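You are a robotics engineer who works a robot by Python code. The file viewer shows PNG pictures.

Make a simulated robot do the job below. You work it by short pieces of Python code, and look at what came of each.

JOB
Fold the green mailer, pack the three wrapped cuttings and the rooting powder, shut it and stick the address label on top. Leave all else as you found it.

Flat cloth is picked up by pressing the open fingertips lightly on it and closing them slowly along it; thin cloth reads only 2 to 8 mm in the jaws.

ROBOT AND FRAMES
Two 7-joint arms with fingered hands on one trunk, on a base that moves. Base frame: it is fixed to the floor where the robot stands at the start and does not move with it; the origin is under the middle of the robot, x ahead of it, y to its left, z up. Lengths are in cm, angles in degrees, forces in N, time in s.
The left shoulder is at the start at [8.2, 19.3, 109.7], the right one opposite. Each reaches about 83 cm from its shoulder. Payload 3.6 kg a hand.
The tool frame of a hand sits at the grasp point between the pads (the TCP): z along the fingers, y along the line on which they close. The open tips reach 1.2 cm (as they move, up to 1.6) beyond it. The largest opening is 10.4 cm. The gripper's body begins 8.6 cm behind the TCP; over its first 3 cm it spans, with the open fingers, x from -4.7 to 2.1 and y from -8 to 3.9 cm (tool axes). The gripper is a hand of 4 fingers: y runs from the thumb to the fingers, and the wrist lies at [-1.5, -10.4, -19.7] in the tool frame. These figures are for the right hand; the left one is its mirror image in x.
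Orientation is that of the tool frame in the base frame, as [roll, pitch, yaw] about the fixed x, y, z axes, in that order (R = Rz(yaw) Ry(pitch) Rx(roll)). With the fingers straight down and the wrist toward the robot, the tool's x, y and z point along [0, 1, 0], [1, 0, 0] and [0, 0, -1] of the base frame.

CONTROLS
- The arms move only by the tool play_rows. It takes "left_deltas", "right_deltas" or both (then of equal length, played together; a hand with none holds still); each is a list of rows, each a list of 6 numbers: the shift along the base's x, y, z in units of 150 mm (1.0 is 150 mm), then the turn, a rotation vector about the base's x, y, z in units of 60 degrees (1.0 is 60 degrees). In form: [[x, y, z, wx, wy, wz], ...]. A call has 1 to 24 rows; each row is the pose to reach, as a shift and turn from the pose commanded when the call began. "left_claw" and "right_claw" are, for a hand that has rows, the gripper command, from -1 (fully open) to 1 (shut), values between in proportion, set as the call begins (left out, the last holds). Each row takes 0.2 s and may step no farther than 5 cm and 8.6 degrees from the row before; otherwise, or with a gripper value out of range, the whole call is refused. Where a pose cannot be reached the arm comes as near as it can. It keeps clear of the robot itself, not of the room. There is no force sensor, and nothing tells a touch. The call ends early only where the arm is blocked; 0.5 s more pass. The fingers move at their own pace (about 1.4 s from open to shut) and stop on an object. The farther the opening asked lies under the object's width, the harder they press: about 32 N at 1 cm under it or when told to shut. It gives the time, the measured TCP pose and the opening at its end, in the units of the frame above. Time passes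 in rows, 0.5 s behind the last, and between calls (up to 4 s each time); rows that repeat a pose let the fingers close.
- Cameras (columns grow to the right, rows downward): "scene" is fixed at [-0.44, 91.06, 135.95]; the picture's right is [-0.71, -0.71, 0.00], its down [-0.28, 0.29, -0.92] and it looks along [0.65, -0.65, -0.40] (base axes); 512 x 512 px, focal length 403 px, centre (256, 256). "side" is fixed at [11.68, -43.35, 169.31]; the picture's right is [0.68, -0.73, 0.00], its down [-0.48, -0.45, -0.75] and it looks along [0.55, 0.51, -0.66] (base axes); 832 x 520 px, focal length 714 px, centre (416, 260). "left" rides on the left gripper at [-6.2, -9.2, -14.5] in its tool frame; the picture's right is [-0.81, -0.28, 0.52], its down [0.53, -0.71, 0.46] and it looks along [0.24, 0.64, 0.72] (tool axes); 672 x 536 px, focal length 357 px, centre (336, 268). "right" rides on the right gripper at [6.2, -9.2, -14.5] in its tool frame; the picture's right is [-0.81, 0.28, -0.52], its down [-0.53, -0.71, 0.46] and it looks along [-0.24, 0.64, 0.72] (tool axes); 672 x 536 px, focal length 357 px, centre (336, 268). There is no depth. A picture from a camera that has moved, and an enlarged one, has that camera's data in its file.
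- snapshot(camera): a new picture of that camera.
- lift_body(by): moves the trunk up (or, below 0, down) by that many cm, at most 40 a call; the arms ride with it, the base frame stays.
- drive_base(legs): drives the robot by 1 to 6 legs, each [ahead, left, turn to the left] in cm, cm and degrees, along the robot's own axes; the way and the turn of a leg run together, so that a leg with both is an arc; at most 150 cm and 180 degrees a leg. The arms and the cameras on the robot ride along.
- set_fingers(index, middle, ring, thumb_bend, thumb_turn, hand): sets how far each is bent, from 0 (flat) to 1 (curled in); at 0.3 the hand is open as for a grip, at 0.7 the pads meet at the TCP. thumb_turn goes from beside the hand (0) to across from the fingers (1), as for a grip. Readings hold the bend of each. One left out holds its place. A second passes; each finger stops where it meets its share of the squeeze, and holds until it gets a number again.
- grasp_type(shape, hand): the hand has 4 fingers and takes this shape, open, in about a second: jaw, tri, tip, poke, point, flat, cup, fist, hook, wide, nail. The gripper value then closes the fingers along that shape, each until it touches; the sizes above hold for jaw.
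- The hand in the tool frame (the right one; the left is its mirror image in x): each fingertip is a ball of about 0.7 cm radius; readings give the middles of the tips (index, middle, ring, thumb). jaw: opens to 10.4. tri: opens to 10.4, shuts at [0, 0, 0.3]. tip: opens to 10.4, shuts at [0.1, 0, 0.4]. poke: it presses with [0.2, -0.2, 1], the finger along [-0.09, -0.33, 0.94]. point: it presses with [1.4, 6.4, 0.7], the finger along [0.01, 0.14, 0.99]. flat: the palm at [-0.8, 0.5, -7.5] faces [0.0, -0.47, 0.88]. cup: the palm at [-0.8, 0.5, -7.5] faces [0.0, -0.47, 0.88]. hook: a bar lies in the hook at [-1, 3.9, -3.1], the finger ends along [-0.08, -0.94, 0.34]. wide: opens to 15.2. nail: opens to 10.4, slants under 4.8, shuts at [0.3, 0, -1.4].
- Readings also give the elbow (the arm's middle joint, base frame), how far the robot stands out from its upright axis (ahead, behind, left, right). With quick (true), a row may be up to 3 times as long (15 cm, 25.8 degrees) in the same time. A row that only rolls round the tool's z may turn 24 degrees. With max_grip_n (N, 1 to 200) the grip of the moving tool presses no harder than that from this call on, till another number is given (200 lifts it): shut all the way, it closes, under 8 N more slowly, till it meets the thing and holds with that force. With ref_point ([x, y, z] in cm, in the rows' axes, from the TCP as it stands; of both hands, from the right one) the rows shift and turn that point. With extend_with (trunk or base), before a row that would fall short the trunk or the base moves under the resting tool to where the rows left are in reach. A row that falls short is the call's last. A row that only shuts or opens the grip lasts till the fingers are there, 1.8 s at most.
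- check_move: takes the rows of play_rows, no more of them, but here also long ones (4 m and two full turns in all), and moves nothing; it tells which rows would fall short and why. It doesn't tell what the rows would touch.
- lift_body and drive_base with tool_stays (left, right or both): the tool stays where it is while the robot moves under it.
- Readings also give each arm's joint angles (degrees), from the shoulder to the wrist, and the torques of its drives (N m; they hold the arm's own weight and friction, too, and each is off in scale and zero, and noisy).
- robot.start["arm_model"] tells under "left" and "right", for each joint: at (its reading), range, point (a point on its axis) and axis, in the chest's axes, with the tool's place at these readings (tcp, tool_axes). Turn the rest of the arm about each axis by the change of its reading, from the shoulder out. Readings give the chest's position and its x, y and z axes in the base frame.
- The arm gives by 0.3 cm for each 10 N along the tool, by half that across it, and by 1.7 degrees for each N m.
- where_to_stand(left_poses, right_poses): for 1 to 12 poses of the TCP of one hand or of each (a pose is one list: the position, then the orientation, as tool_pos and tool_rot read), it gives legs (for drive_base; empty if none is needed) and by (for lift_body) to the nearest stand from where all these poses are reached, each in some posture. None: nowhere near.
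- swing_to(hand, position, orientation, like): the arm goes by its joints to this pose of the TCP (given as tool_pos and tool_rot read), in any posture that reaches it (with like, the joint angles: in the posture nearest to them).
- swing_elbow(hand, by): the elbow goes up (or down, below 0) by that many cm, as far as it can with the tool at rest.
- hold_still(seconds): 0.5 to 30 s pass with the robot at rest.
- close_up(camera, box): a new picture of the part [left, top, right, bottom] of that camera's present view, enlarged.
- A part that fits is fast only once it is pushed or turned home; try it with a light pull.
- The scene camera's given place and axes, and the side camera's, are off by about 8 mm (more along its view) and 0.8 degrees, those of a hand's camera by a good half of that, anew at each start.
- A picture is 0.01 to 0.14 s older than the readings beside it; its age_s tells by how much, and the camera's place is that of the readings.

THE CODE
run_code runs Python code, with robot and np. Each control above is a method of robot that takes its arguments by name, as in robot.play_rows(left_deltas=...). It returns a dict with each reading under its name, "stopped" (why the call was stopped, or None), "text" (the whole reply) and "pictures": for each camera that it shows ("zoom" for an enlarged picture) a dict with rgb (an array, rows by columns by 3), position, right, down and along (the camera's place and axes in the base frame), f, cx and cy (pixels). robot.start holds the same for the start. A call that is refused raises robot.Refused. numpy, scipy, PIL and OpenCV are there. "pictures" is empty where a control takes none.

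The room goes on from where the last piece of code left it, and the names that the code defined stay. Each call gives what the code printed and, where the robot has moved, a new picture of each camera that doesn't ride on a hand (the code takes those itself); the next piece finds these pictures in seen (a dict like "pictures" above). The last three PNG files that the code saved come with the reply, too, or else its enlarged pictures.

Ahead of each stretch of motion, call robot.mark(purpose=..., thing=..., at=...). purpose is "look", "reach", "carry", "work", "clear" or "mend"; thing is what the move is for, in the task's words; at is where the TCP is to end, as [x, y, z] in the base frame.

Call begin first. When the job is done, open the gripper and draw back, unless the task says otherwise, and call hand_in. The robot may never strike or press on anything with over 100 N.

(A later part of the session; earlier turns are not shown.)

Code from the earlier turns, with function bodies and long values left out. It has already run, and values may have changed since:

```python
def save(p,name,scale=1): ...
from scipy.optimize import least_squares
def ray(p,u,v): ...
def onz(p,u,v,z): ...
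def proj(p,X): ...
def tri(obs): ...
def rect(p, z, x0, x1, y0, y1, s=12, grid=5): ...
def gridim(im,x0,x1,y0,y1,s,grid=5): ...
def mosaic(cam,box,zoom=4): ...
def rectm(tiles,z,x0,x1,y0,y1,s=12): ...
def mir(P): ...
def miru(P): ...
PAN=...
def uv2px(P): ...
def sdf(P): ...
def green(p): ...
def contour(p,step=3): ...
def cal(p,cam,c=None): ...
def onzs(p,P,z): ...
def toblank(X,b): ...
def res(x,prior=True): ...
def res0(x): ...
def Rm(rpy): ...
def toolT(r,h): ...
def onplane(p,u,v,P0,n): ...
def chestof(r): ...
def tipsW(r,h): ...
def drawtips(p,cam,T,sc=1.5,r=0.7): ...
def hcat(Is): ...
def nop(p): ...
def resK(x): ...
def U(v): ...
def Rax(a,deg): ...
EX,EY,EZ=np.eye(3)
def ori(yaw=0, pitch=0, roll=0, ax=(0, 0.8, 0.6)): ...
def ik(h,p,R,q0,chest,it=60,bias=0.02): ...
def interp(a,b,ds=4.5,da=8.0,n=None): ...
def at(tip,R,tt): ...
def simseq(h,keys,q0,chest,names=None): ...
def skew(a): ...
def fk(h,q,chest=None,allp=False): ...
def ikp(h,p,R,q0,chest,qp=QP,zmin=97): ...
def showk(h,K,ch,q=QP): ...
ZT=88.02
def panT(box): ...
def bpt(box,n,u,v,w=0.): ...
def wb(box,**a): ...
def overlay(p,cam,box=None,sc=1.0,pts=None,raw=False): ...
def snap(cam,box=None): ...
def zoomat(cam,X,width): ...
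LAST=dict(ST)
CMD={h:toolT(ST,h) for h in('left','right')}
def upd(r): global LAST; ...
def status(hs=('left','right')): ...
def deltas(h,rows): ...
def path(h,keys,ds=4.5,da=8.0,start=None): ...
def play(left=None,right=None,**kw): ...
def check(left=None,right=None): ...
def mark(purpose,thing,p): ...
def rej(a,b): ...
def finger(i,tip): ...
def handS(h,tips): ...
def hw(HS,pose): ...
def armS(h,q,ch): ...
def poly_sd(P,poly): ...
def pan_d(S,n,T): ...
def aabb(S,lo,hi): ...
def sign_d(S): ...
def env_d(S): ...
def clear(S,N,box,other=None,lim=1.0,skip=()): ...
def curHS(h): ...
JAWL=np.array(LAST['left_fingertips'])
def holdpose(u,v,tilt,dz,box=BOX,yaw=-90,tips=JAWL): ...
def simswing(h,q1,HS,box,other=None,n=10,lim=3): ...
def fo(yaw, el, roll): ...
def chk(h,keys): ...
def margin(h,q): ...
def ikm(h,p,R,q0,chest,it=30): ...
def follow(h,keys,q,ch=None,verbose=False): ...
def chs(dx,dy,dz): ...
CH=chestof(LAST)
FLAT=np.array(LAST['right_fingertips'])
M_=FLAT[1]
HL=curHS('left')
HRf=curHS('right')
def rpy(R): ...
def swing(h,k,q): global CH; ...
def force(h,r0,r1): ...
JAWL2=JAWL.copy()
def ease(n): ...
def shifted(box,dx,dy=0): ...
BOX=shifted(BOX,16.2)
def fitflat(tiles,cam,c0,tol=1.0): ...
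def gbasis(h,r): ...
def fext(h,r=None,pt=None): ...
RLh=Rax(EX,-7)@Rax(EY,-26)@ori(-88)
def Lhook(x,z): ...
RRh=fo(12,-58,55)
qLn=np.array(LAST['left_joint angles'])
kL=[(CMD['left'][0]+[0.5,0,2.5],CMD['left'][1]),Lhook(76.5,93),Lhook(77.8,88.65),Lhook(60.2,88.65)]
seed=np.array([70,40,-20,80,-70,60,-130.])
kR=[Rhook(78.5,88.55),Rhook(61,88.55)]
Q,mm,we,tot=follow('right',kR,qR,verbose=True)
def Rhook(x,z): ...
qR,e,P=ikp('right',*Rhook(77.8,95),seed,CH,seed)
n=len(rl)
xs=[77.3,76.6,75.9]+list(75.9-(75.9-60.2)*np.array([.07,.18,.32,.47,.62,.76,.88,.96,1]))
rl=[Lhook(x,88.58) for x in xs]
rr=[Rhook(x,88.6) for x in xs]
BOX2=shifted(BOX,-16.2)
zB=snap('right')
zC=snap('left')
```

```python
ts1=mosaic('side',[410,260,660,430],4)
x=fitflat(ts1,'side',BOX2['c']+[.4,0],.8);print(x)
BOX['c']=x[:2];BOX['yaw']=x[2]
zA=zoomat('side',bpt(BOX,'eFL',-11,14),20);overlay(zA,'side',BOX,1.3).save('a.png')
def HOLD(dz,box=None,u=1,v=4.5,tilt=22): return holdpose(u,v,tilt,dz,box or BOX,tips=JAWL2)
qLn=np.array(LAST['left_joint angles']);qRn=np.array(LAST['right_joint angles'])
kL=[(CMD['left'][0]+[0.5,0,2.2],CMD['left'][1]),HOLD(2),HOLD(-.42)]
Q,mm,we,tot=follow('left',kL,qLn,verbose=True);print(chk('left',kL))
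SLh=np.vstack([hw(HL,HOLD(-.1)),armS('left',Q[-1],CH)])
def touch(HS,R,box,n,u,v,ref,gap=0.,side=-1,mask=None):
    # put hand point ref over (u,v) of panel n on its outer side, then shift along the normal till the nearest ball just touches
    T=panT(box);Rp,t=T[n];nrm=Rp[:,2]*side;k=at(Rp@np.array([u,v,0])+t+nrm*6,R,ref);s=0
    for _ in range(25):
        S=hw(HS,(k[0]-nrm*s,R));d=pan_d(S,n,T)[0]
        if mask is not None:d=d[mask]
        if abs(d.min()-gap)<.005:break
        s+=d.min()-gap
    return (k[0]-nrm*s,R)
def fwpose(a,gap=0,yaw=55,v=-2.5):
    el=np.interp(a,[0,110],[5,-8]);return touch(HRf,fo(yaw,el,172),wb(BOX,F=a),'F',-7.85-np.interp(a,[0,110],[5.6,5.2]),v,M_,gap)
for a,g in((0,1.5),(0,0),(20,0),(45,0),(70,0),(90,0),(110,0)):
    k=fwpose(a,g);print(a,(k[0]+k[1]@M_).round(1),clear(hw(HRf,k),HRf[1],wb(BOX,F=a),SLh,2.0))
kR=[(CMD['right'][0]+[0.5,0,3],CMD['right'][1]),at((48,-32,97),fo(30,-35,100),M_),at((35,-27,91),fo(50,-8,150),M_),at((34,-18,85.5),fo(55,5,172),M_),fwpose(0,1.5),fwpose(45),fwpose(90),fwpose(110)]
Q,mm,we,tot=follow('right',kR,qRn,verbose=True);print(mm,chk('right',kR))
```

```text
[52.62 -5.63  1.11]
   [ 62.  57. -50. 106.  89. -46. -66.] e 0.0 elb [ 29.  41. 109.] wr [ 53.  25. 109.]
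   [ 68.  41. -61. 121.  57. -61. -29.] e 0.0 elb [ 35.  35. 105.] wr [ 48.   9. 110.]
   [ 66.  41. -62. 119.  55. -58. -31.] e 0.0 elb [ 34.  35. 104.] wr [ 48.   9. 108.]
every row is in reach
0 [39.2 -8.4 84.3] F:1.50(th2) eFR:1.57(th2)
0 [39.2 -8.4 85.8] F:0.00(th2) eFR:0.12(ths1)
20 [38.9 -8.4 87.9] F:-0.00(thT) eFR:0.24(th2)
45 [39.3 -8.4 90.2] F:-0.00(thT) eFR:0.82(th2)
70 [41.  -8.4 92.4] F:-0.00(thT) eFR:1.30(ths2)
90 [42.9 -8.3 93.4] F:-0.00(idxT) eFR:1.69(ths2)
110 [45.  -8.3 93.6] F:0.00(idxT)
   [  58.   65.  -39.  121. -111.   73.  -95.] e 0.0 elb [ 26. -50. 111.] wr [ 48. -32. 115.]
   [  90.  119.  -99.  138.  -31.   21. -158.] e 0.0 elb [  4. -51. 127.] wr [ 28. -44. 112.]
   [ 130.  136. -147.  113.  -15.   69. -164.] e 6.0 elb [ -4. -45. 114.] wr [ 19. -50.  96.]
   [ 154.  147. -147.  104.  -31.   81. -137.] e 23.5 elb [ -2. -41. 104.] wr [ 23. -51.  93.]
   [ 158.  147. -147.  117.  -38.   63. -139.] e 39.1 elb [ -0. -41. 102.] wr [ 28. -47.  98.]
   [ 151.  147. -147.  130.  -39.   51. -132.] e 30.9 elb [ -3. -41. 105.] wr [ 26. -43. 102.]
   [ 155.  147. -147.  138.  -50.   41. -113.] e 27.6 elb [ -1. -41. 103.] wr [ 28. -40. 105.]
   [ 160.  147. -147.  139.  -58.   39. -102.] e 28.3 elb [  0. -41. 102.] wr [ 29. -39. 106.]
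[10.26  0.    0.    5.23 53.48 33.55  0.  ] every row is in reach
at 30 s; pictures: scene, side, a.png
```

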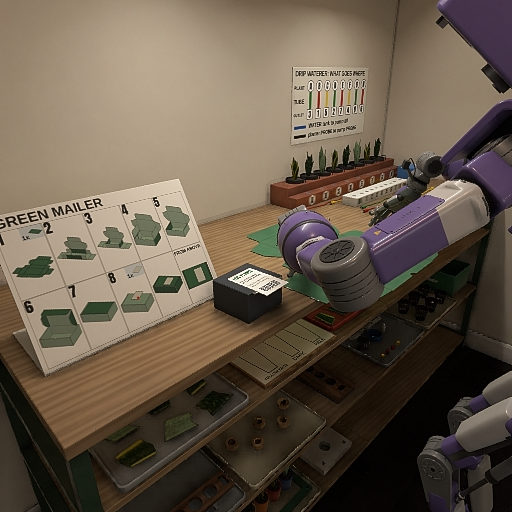

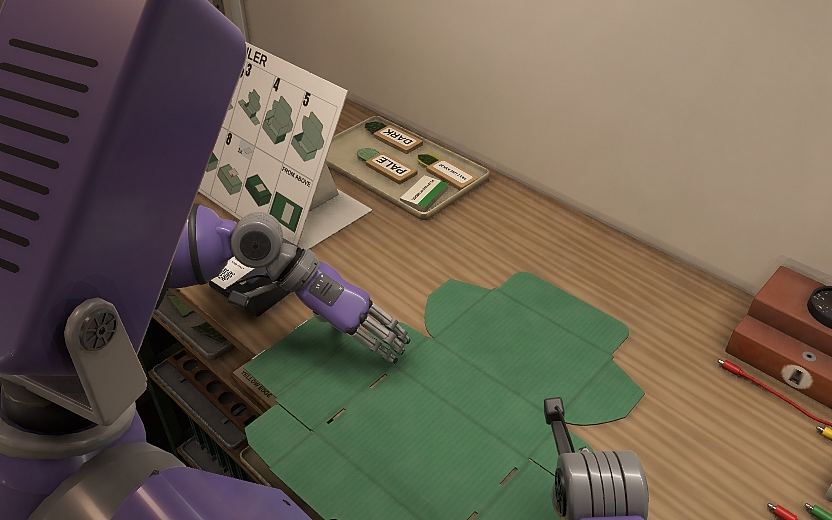

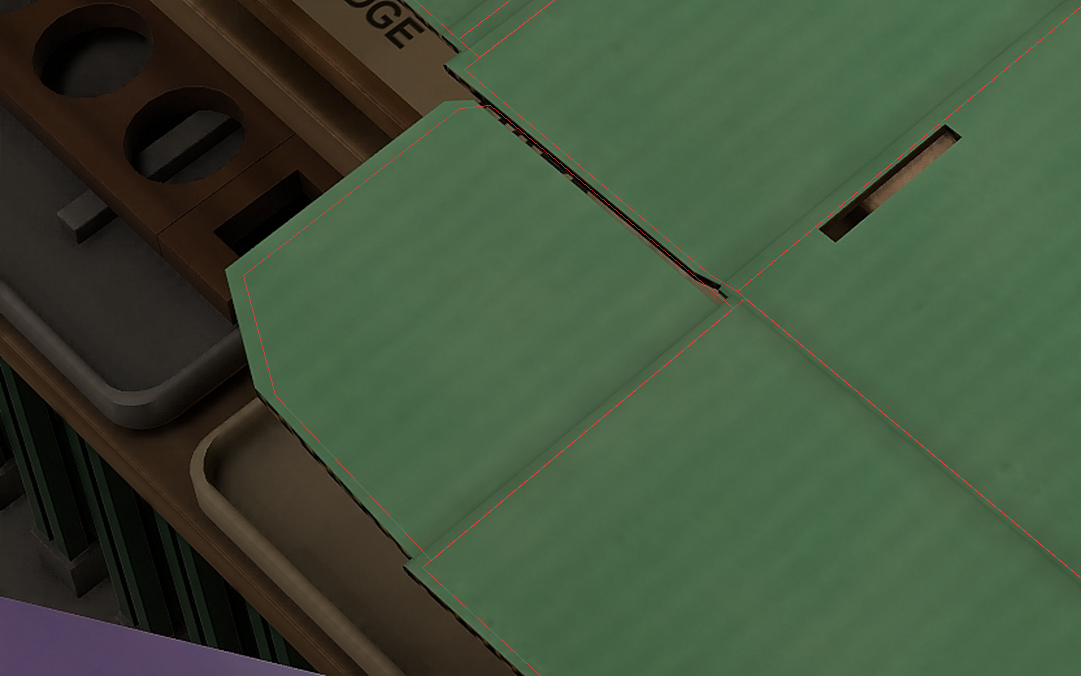

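```python
BOX['c']=np.array([52.55,-5.58])
def fwpose(a,gap=0,yaw=55,v=-2.5):
    el=np.interp(a,[0,110],[5,-8]);return touch(HRf,fo(yaw,el,np.interp(a,[0,110],[192,180])),wb(BOX,F=a),'F',-7.85-np.interp(a,[0,110],[5.0,5.2]),v,M_,gap)
for a,g in((0,1.5),(0,0),(20,0),(45,0),(70,0),(90,0),(110,0)):
    k=fwpose(a,g);print(a,(k[0]+k[1]@M_).round(1),clear(hw(HRf,k),HRf[1],wb(BOX,F=a),SLh,2.0))
def tippath(h,keys,ref,ds=4.0,da=8.0,start=None):
    # like path(), but the hand point ref (not the TCP) goes along straight lines
    cur=start or CMD[h];out=[]
    for k in keys:
        a=(cur[0]+cur[1]@ref,cur[1]);b=(k[0]+k[1]@ref,k[1]);n=k[2] if len(k)>2 else len(interp(a,b,ds,da))
        while True:
            seg=[at(p,R,ref) for p,R in interp(a,b,n=n)]
            if max(np.linalg.norm(s[0]-t[0]) for s,t in zip(seg,[cur]+seg))<4.9:break
            n+=1
        out+=seg;cur=k[:2]
    return out
kR=[(CMD['right'][0]+[0.3,0,2.5],CMD['right'][1]),at((48,-31,96),fo(30,-35,100),M_),at((34.5,-25,92),fo(48,-10,160),M_),at((33,-16,85.8),fo(55,5,188),M_),fwpose(0,1.2)]
rr=tippath('right',kR,M_);print(len(rr))
for i,k in enumerate(rr):print(i,clear(hw(HRf,k),HRf[1],BOX,None,1.5),end=' | ')
print(chk('right',kR+[fwpose(45),fwpose(90),fwpose(110)]))
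```

```text
0 [39.8 -8.3 85.3] F:1.50(ringT) eFR:1.60(ths0)
0 [39.8 -8.3 86.8] F:-0.00(ringT) eFR:0.36(th1)
20 [39.7 -8.3 88.9] F:-0.00(th2) eFR:0.11(th2)
45 [40.  -8.3 90.6] F:-0.00(thT) eFR:0.59(th2)
70 [41.2 -8.3 92.3] F:0.00(thT) eFR:1.12(th2)
90 [42.8 -8.3 93.3] F:-0.00(idxT) eFR:1.47(ths2)
110 [44.8 -8.2 93.6] F:0.00(idxT) eFR:1.82(thT)
23
0  | 1  | 2  | 3  | 4  | 5  | 6  | 7  | 8  | 9  | 10  | 11  | 12  | 13  | 14  | 15  | 16  | 17  | 18  | 19  | 20  | 21  | 22 F:1.20(ringT) eFR:1.37(ths0) | every row is in reach
at 32 s; pictures: scene, side
```

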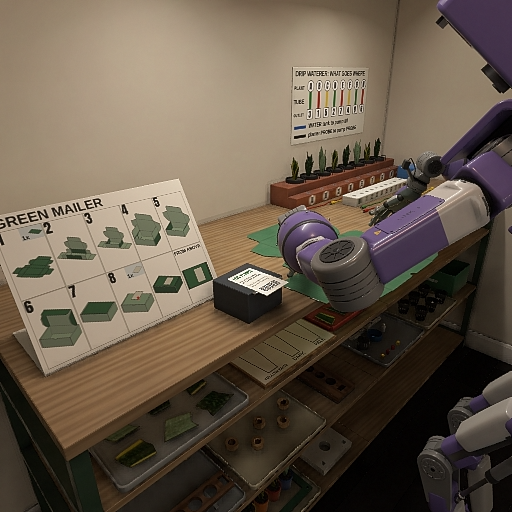

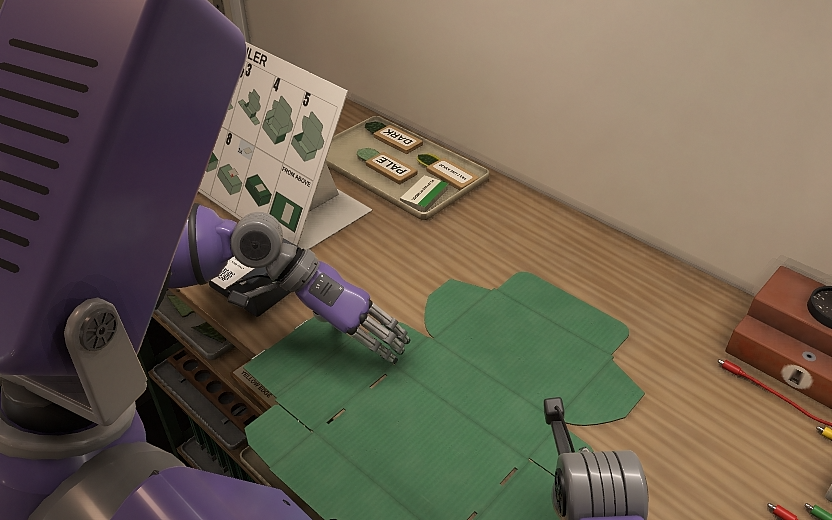

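```python
kR[-1]=fwpose(0,1.2,v=-1)
rr=tippath('right',kR,M_)
rl=path('left',[(CMD['left'][0]+[0.3,0,2.0],CMD['left'][1],1),(*HOLD(2.0),6)])+[HOLD(.7),HOLD(0),HOLD(-.42)]
mark('reach','green mailer, front wall',rr[-1][0])
play(left=rl,right=rr);status();print(fext('left')[0],fext('right')[0],LAST['left_fingertips'],LAST['right_fingertips'])
zB=snap('right');zC=snap('left')
hcat([overlay(zB,'right',BOX,1,tipsW(LAST,'right')),overlay(zC,'left',BOX,1,tipsW(LAST,'left'))]).save('b.png')
```

```text
left pos [53.5  -1.41 89.52] dev [-0.09 -0.33  0.55] rot dev [-1.12 -0.02 -0.26] w 9.64 
   q [ 64.1  40.1 -60.1 119.   55.1 -57.9 -31.9] tau [ 9.95  4.76  5.13  1.33 -0.68 -0.74 -0.18] elb [33.58, 34.41, 103.6] 
   tips [[53.02, -6.79, 89.05], [54.73, -7.4, 89.71], [56.1, -7.33, 90.72], [53.59, 4.56, 89.17]]
right pos [ 37.68 -14.87  92.83] dev [ 0.13 -0.15  0.13] rot dev [ 0.17 -0.3  -0.13] w 9.6 
   q [ -16.8   12.4    2.2  105.8  -41.2   65.4 -116.8] tau [-2.68  2.85  1.8   4.77  0.62  0.46 -0.1 ] elb [-1.43, -29.1, 97.09] 
   tips [[41.1, -9.21, 85.34], [39.91, -6.97, 85.8], [37.61, -6.58, 86.21], [40.93, -14.47, 85.08]]
t 37.5 chest [14.01, -2.92, 122.9]
[-2.26 -3.2   9.44] [2.29 2.89 3.7 ] [[-0.65, 5.37, 0.38], [1.18, 5.99, 0.43], [2.83, 5.94, 0.01], [-0.02, -5.98, 0.21]] [[1.21, 9.59, -2.53], [-1.08, 10.59, -1.87], [-3.24, 9.8, -2.43], [4.01, 5.7, -4.72]]
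at 38 s; pictures: scene, side, b.png
```

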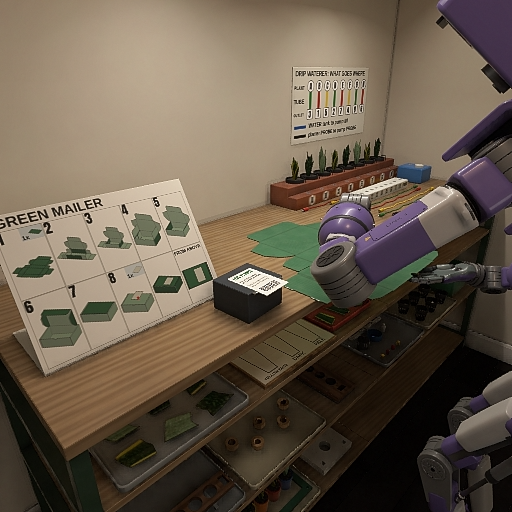

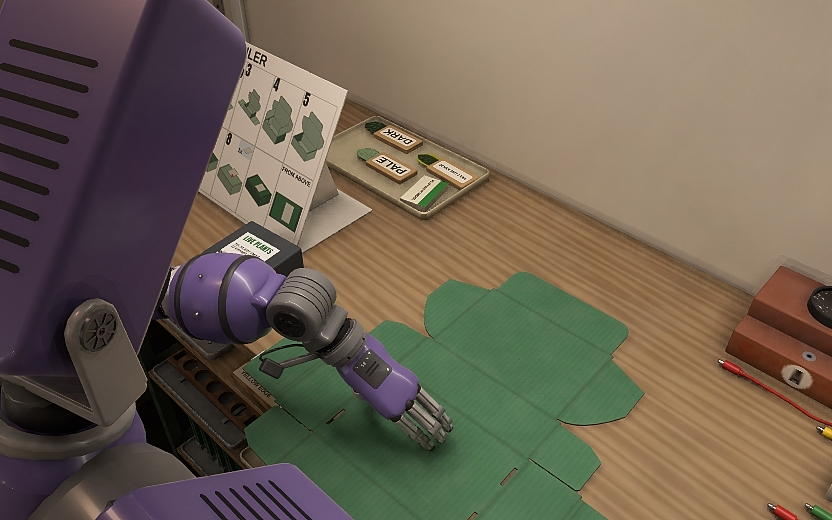

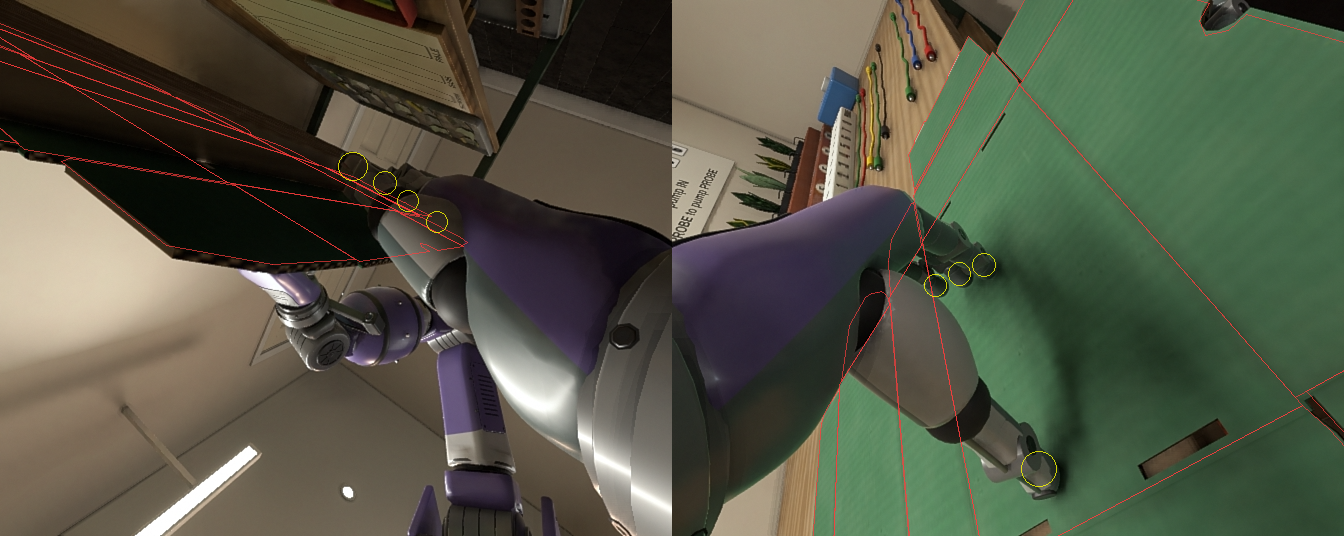

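```python
rr=[fwpose(a,0,v=-1) for a in(0,12,27,43,59,74,88,100,108)]
mark('work','green mailer, fold the front wall',rr[-1][0])
play(right=rr);status();print(fext('left')[0],fext('right')[0])
BOX['a']['F']=108
zB=snap('right');zC=snap('left')
hcat([overlay(zB,'right',BOX,1,tipsW(LAST,'right')),overlay(zC,'left',BOX,1,tipsW(LAST,'left'))]).save('b.png')
overlay(zoomat('side',bpt(BOX,'base',-3,0),45),'side',BOX,1.3).save('a.png')
```

```text
left pos [53.85 -1.33 89.59] dev [ 0.26 -0.25  0.62] rot dev [-1.21 -0.43  0.3 ] w 10.12 
   q [ 64.   40.2 -59.9 118.9  54.6 -57.6 -31.7] tau [ 7.41  3.29  1.65  2.38  0.7  -1.05 -0.11] elb [33.7, 34.54, 104.13] 
   tips [[53.46, -6.27, 89.01], [55.14, -7.31, 89.8], [56.5, -7.23, 90.81], [53.92, 4.64, 89.28]]
right pos [ 42.13 -12.22 102.59] dev [ 0.01 -0.01 -0.02] rot dev [0.08 0.66 0.03] w 9.6 
   q [-16.1  28.    1.1 133.3 -59.1  37.  -95.7] tau [ 0.78  3.82  3.13  5.29  0.63 -0.26 -0.24] elb [0.6, -36.85, 99.03] 
   tips [[45.49, -8.91, 93.64], [44.5, -6.73, 93.59], [42.3, -6.31, 93.81], [45.76, -14.04, 95.77]]
t 40.1 chest [13.83, -2.93, 123.05]
[ 3.1  -0.2  12.85] [-0.82  2.21  3.06]
at 40 s; pictures: scene, side, b.png, a.png
```

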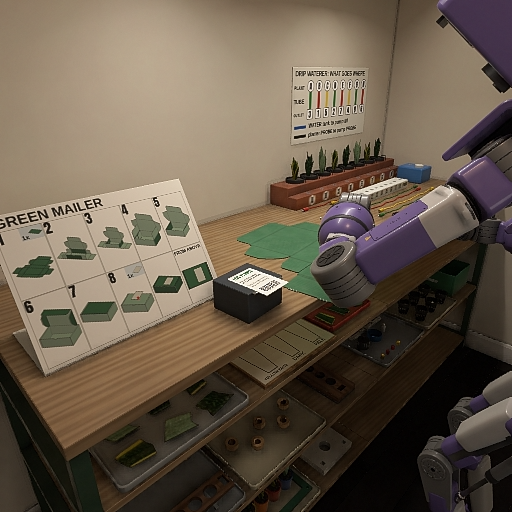

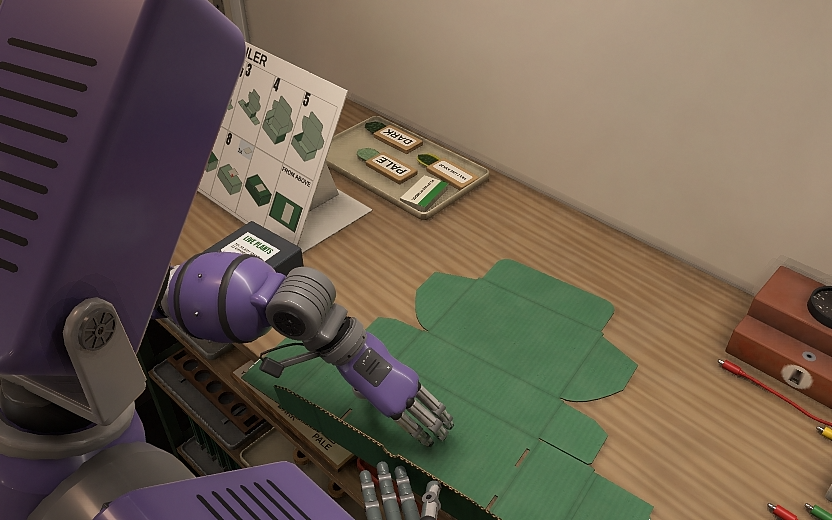

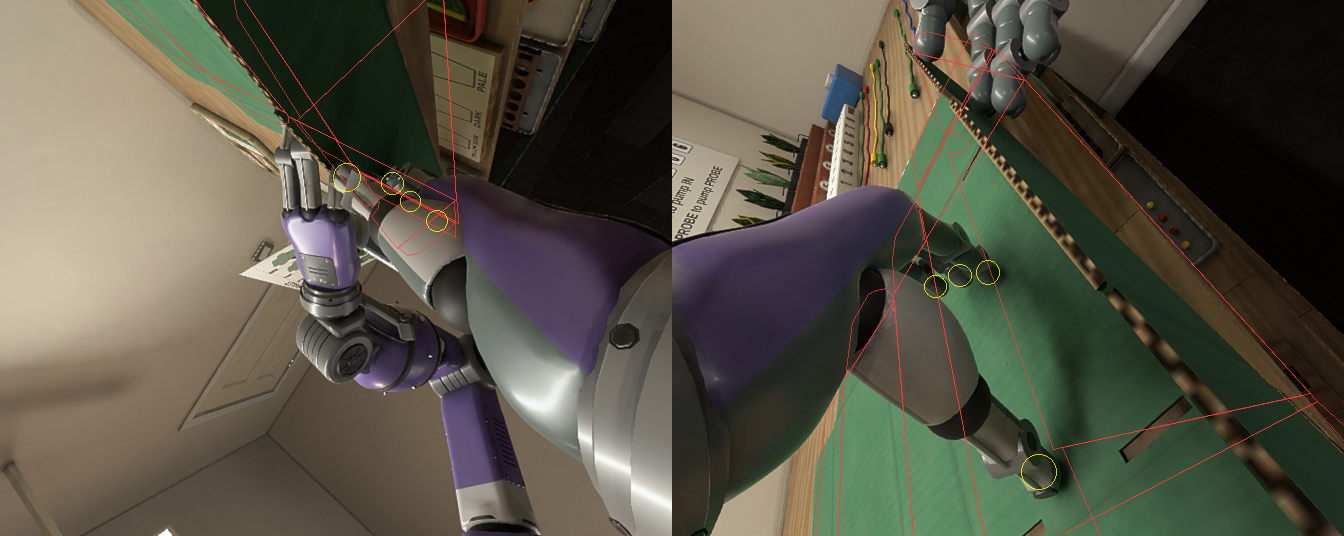

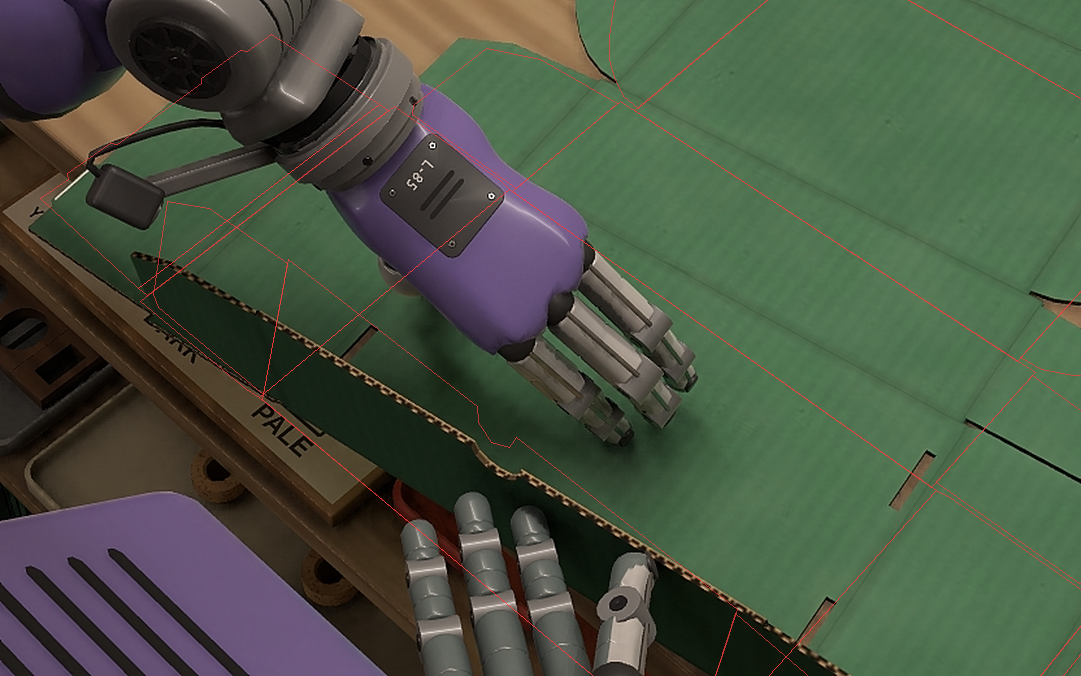

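```python
SCL=1.003
for n in list(PAN):
    pa,poly,hp,ha=PAN[n];PAN[n]=(pa,[(u*SCL,v*SCL) for u,v in poly],None if hp is None else (hp[0]*SCL,hp[1]*SCL),ha)
def fitflat2(tiles,cam,x0,tols=(2,1,.4)):
    X=np.concatenate([onzs(cal(p,cam),contour(p,3),ZT+.23) for p in tiles if len(contour(p,3))]);x=np.array(x0,float)
    for tol in tols:
        Xk=X[abs(sdf(toblank(X,np.r_[x,0,1.002,1.005])))<tol]
        x=least_squares(lambda x:sdf(toblank(Xk,np.r_[x,0,1.002,1.005])),x,loss='cauchy',f_scale=tol/8).x
    return x
ts1=mosaic('side',[400,250,660,470],4)
x=fitflat2(ts1,'side',[53.5,-5.6,7]);print(x)
BOX['c']=x[:2];BOX['yaw']=x[2]
zA=zoomat('side',bpt(wb(BOX,F=80),'F',-12,4),36)
def fitpts(box,obs,free,pri=None):
    # obs: (picture,cam,panel,(u,v[,w]),(px,py)); free: names of angles or 'x','y','yaw'
    def mk(x):
        b=wb(box)
        for n,val in zip(free,x):
            if n=='x':b['c'][0]=val
            elif n=='y':b['c'][1]=val
            elif n=='yaw':b['yaw']=val
            else:b['a'][n]=val
        return b
    x0=np.array([box['c'][0] if n=='x' else box['c'][1] if n=='y' else box['yaw'] if n=='yaw' else box['a'][n] for n in free],float)
    def f(x):
        b=mk(x);o=[]
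        for p,cam,n,uv,px in obs:
            c=cal(p,cam);X=bpt(b,n,*uv);o.append((proj(c,X)-px)*np.dot(X-c['position'],c['along'])/c['f'])
        return np.r_[np.concatenate(o),(x-x0)*1e-3]
    s=least_squares(f,x0);print(dict(zip(free,s.x.round(2))),'res',s.fun[:-len(x0)].round(2));return mk(s.x)
overlay(zA,'side',wb(BOX,F=85),1.0).save('a.png');zC=snap('left');overlay(zC,'left',wb(BOX,F=85),1.5,tipsW(LAST,'left')).save('b.png')
```

```text
[54.6  -5.72  7.95]
at 40 s; pictures: a.png, b.png
```

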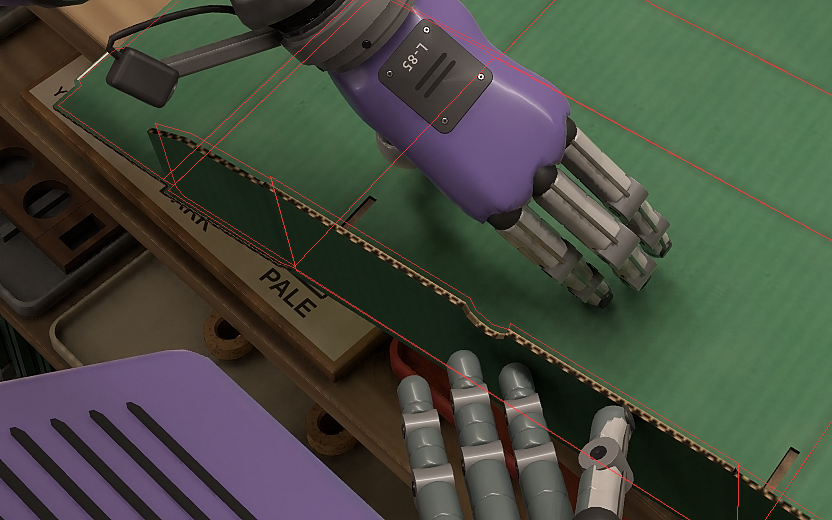

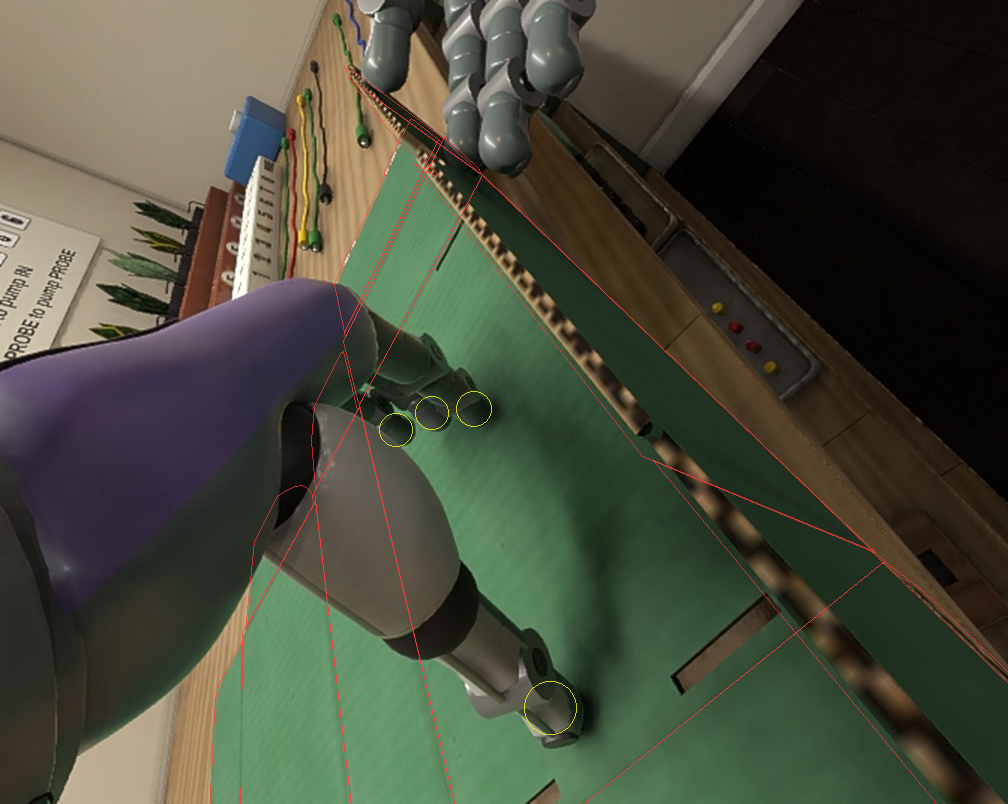

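```python
BOX['a']['F']=82
def fw2(a,gap=0,v=3.0):
    return touch(HRf,fo(55,-6,192),wb(BOX,F=a),'F',-7.85-5.8,v,M_,gap)
for a,g in((55,0),(82,0),(100,0),(120,0)):
    k=fw2(a,g);print(a,(k[0]+k[1]@M_).round(1),clear(hw(HRf,k),HRf[1],wb(BOX,F=a),SLh,2.5))
print(chk('right',[fw2(50),fw2(85),fw2(120)]))
rr=tippath('right',[(CMD['right'][0]+[-2.5,.8,-.8],CMD['right'][1],2),(*fw2(48),2)],M_)
rl=[(CMD['left'][0]+[0,0,-.35*s],CMD['left'][1]) for s in(.5,1)]
mark('mend','green mailer, front wall',rr[-1][0])
play(left=rl,right=rr);status();print(fext('left')[0],fext('right')[0],LAST['left_fingertips'])
zA=zoomat('side',bpt(wb(BOX,F=80),'F',-12,4),36);zC=snap('left')
overlay(zA,'side',wb(BOX,F=65),1.0).save('a.png');overlay(zC,'left',wb(BOX,F=65),1.5,tipsW(LAST,'left')).save('b.png')
```

```text
55 [42.  -4.5 92.1] F:0.00(idxT)
82 [44.  -4.2 93.6] F:0.00(idxT)
100 [45.8 -3.9 94.1] F:-0.00(idxT) other:2.47(idxT)
120 [47.8 -3.6 93.9] F:-0.00(idxT) other:0.56(idxT)
every row is in reach
left pos [53.71 -1.24 89.62] dev [ 0.12 -0.16  1.  ] rot dev [-1.86 -0.54  0.33] w 9.59 
   q [ 63.6  40.5 -59.8 118.8  54.9 -56.7 -32.2] tau [ 5.64  3.98 -0.5   1.27  0.56 -1.39 -0.23] elb [33.42, 34.69, 103.93] 
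   tips [[53.33, -6.19, 89.09], [55.0, -7.22, 89.9], [56.36, -7.12, 90.91], [53.77, 4.73, 89.24]]
right pos [ 40.42 -11.07  99.81] dev [ 0.1   0.1  -0.17] rot dev [-0.11 -0.08  0.08] w 0.02 
   q [-20.5  22.4  -2.4 130.9 -56.1  38.  -96.7] tau [-1.02  3.06  1.43  5.61  0.56  0.18 -0.15] elb [-1.97, -34.09, 99.39] 
   tips [[42.93, -6.56, 91.1], [41.74, -4.42, 91.4], [39.6, -4.0, 91.98], [42.67, -12.03, 91.76]]
t 41.5 chest [13.83, -2.9, 123.05]
[ 1.8   1.2  18.56] [0.33 0.94 3.45] [[-0.65, 4.92, 0.5], [1.18, 5.99, 0.43], [2.83, 5.94, 0.01], [0.03, -5.98, 0.18]]
at 42 s; pictures: scene, side, a.png, b.png
```

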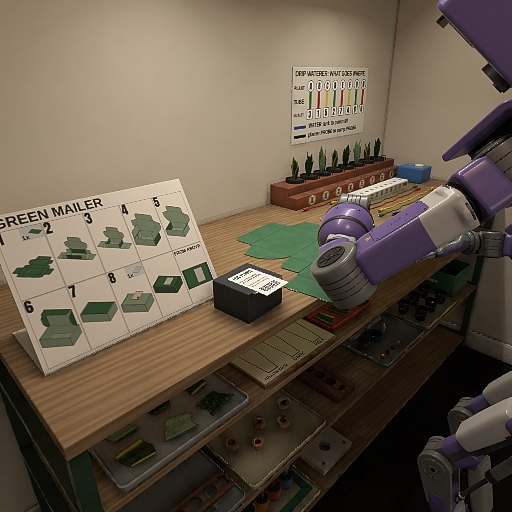

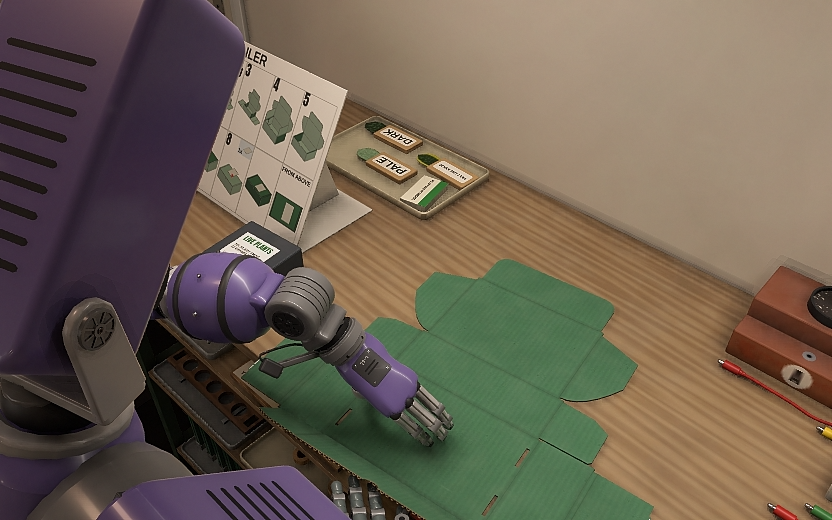

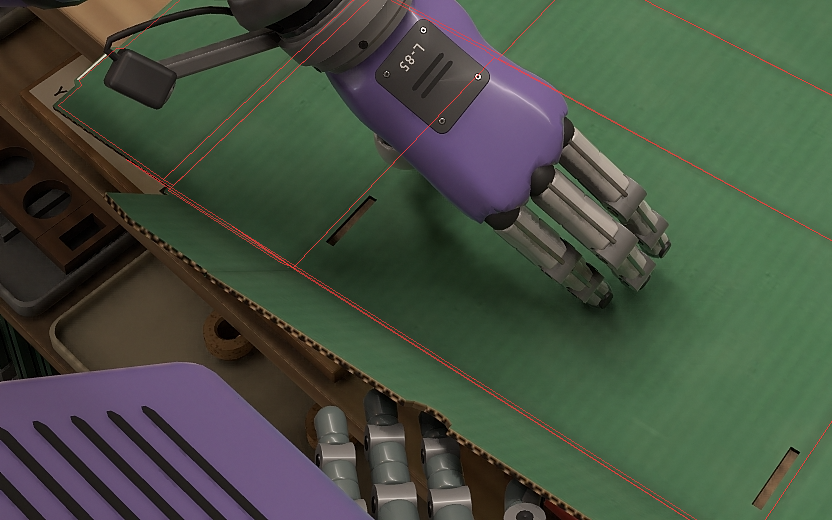

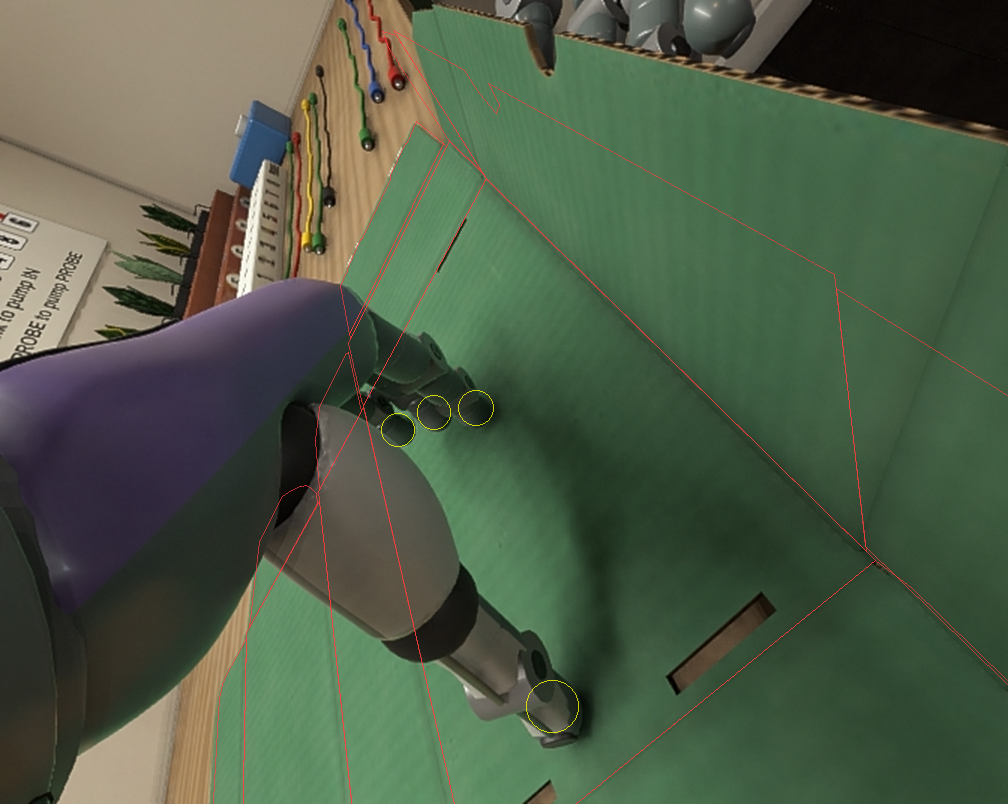

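```python
b=fitpts(BOX,[(zA,'side','eFL',(-13.84,19.46,0),(105,197)),(zA,'side','F',(-15.6,1.05,0),(404,404)),(zC,'left','F',(-15.6,1.05,0),(562/1.5,35/1.5)),(zC,'left','F',(-15.6,-1.05,0),(525/1.5,22/1.5))],['F'])
HRf=curHS('right');print(clear(hw(HRf,toolT(LAST,'right')),HRf[1],b,None,2))
zB=snap('right');overlay(zB,'right',b,1.5,tipsW(LAST,'right')).save('a.png')
overlay(zoomat('right',tipsW(LAST,'right')[0],7),'right',None,1.3).save('b.png')
overlay(zoomat('side',tipsW(LAST,'right')[0],14),'side',None,1.3).save('c.png')
```

```text
{'F': np.float64(48.44)} res [ 0.09 -0.18  0.09 -0.09  0.11  0.04  0.27  0.18]
F:0.06(idxT)
at 44 s; pictures: a.png, b.png, c.png
```

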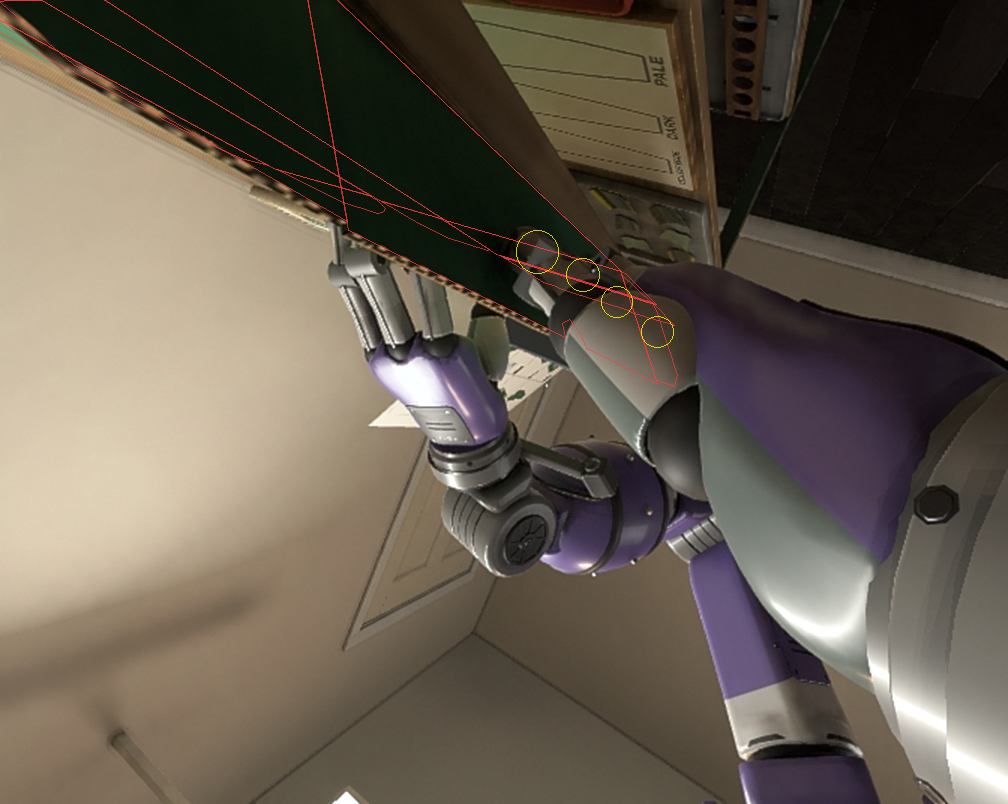

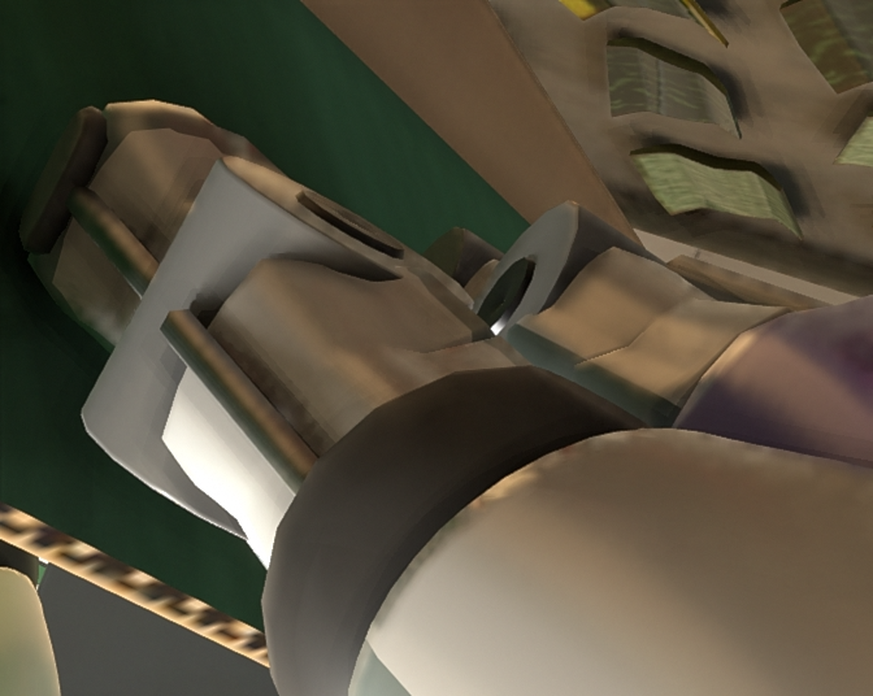

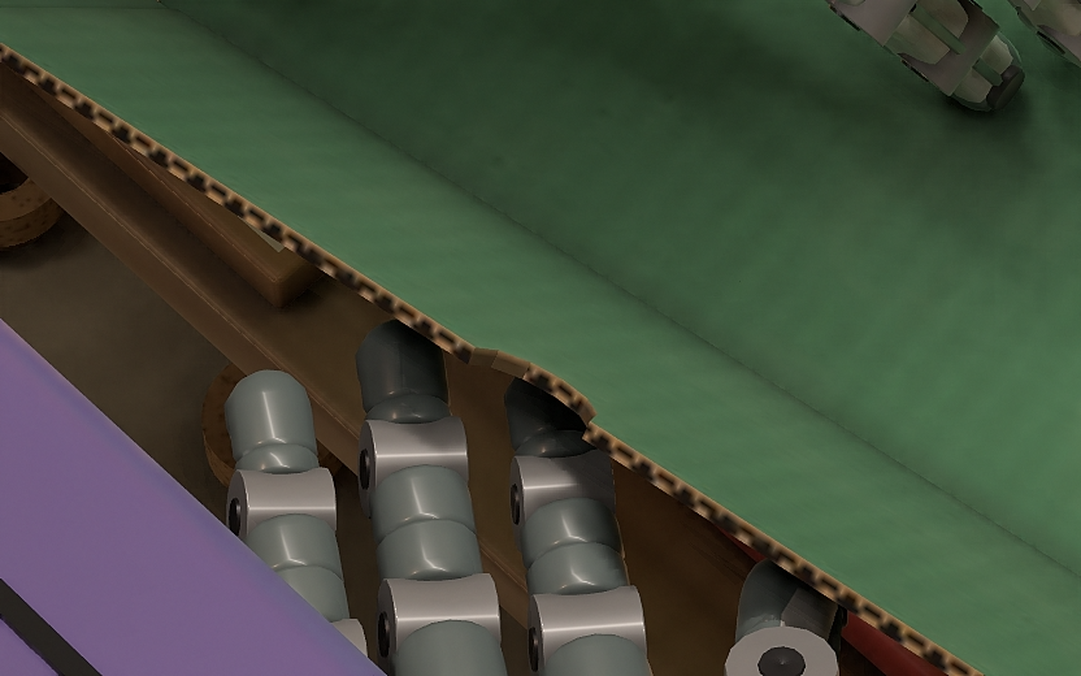

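```python
rr=[fw2(38),fw2(27),fw2(16)]
mark('look','green mailer, spring-back of the front wall',rr[-1][0])
play(right=rr);status(['right'])
zA=zoomat('side',bpt(wb(BOX,F=40),'F',-12,8),30);zB=snap('right')
overlay(zA,'side',wb(BOX,F=35),1.0).save('a.png');overlay(zB,'right',wb(BOX,F=35),1.5,tipsW(LAST,'right')).save('b.png')
```

```text
right pos [ 39.03 -11.26  96.56] dev [-0.08  0.08  0.06] rot dev [-0.05 -0.   -0.02] w 9.61 
   q [ -21.5   18.5   -1.9  124.3  -53.6   44.3 -103.8] tau [-2.09  2.76  1.23  5.43  0.56  0.32 -0.1 ] elb [-2.73, -32.03, 99.2] 
   tips [[41.57, -6.75, 88.02], [40.35, -4.6, 88.15], [38.22, -4.18, 88.73], [41.41, -12.09, 88.56]]
t 44.6 chest [13.8, -2.92, 123.1]
at 45 s; pictures: scene, side, a.png, b.png
```

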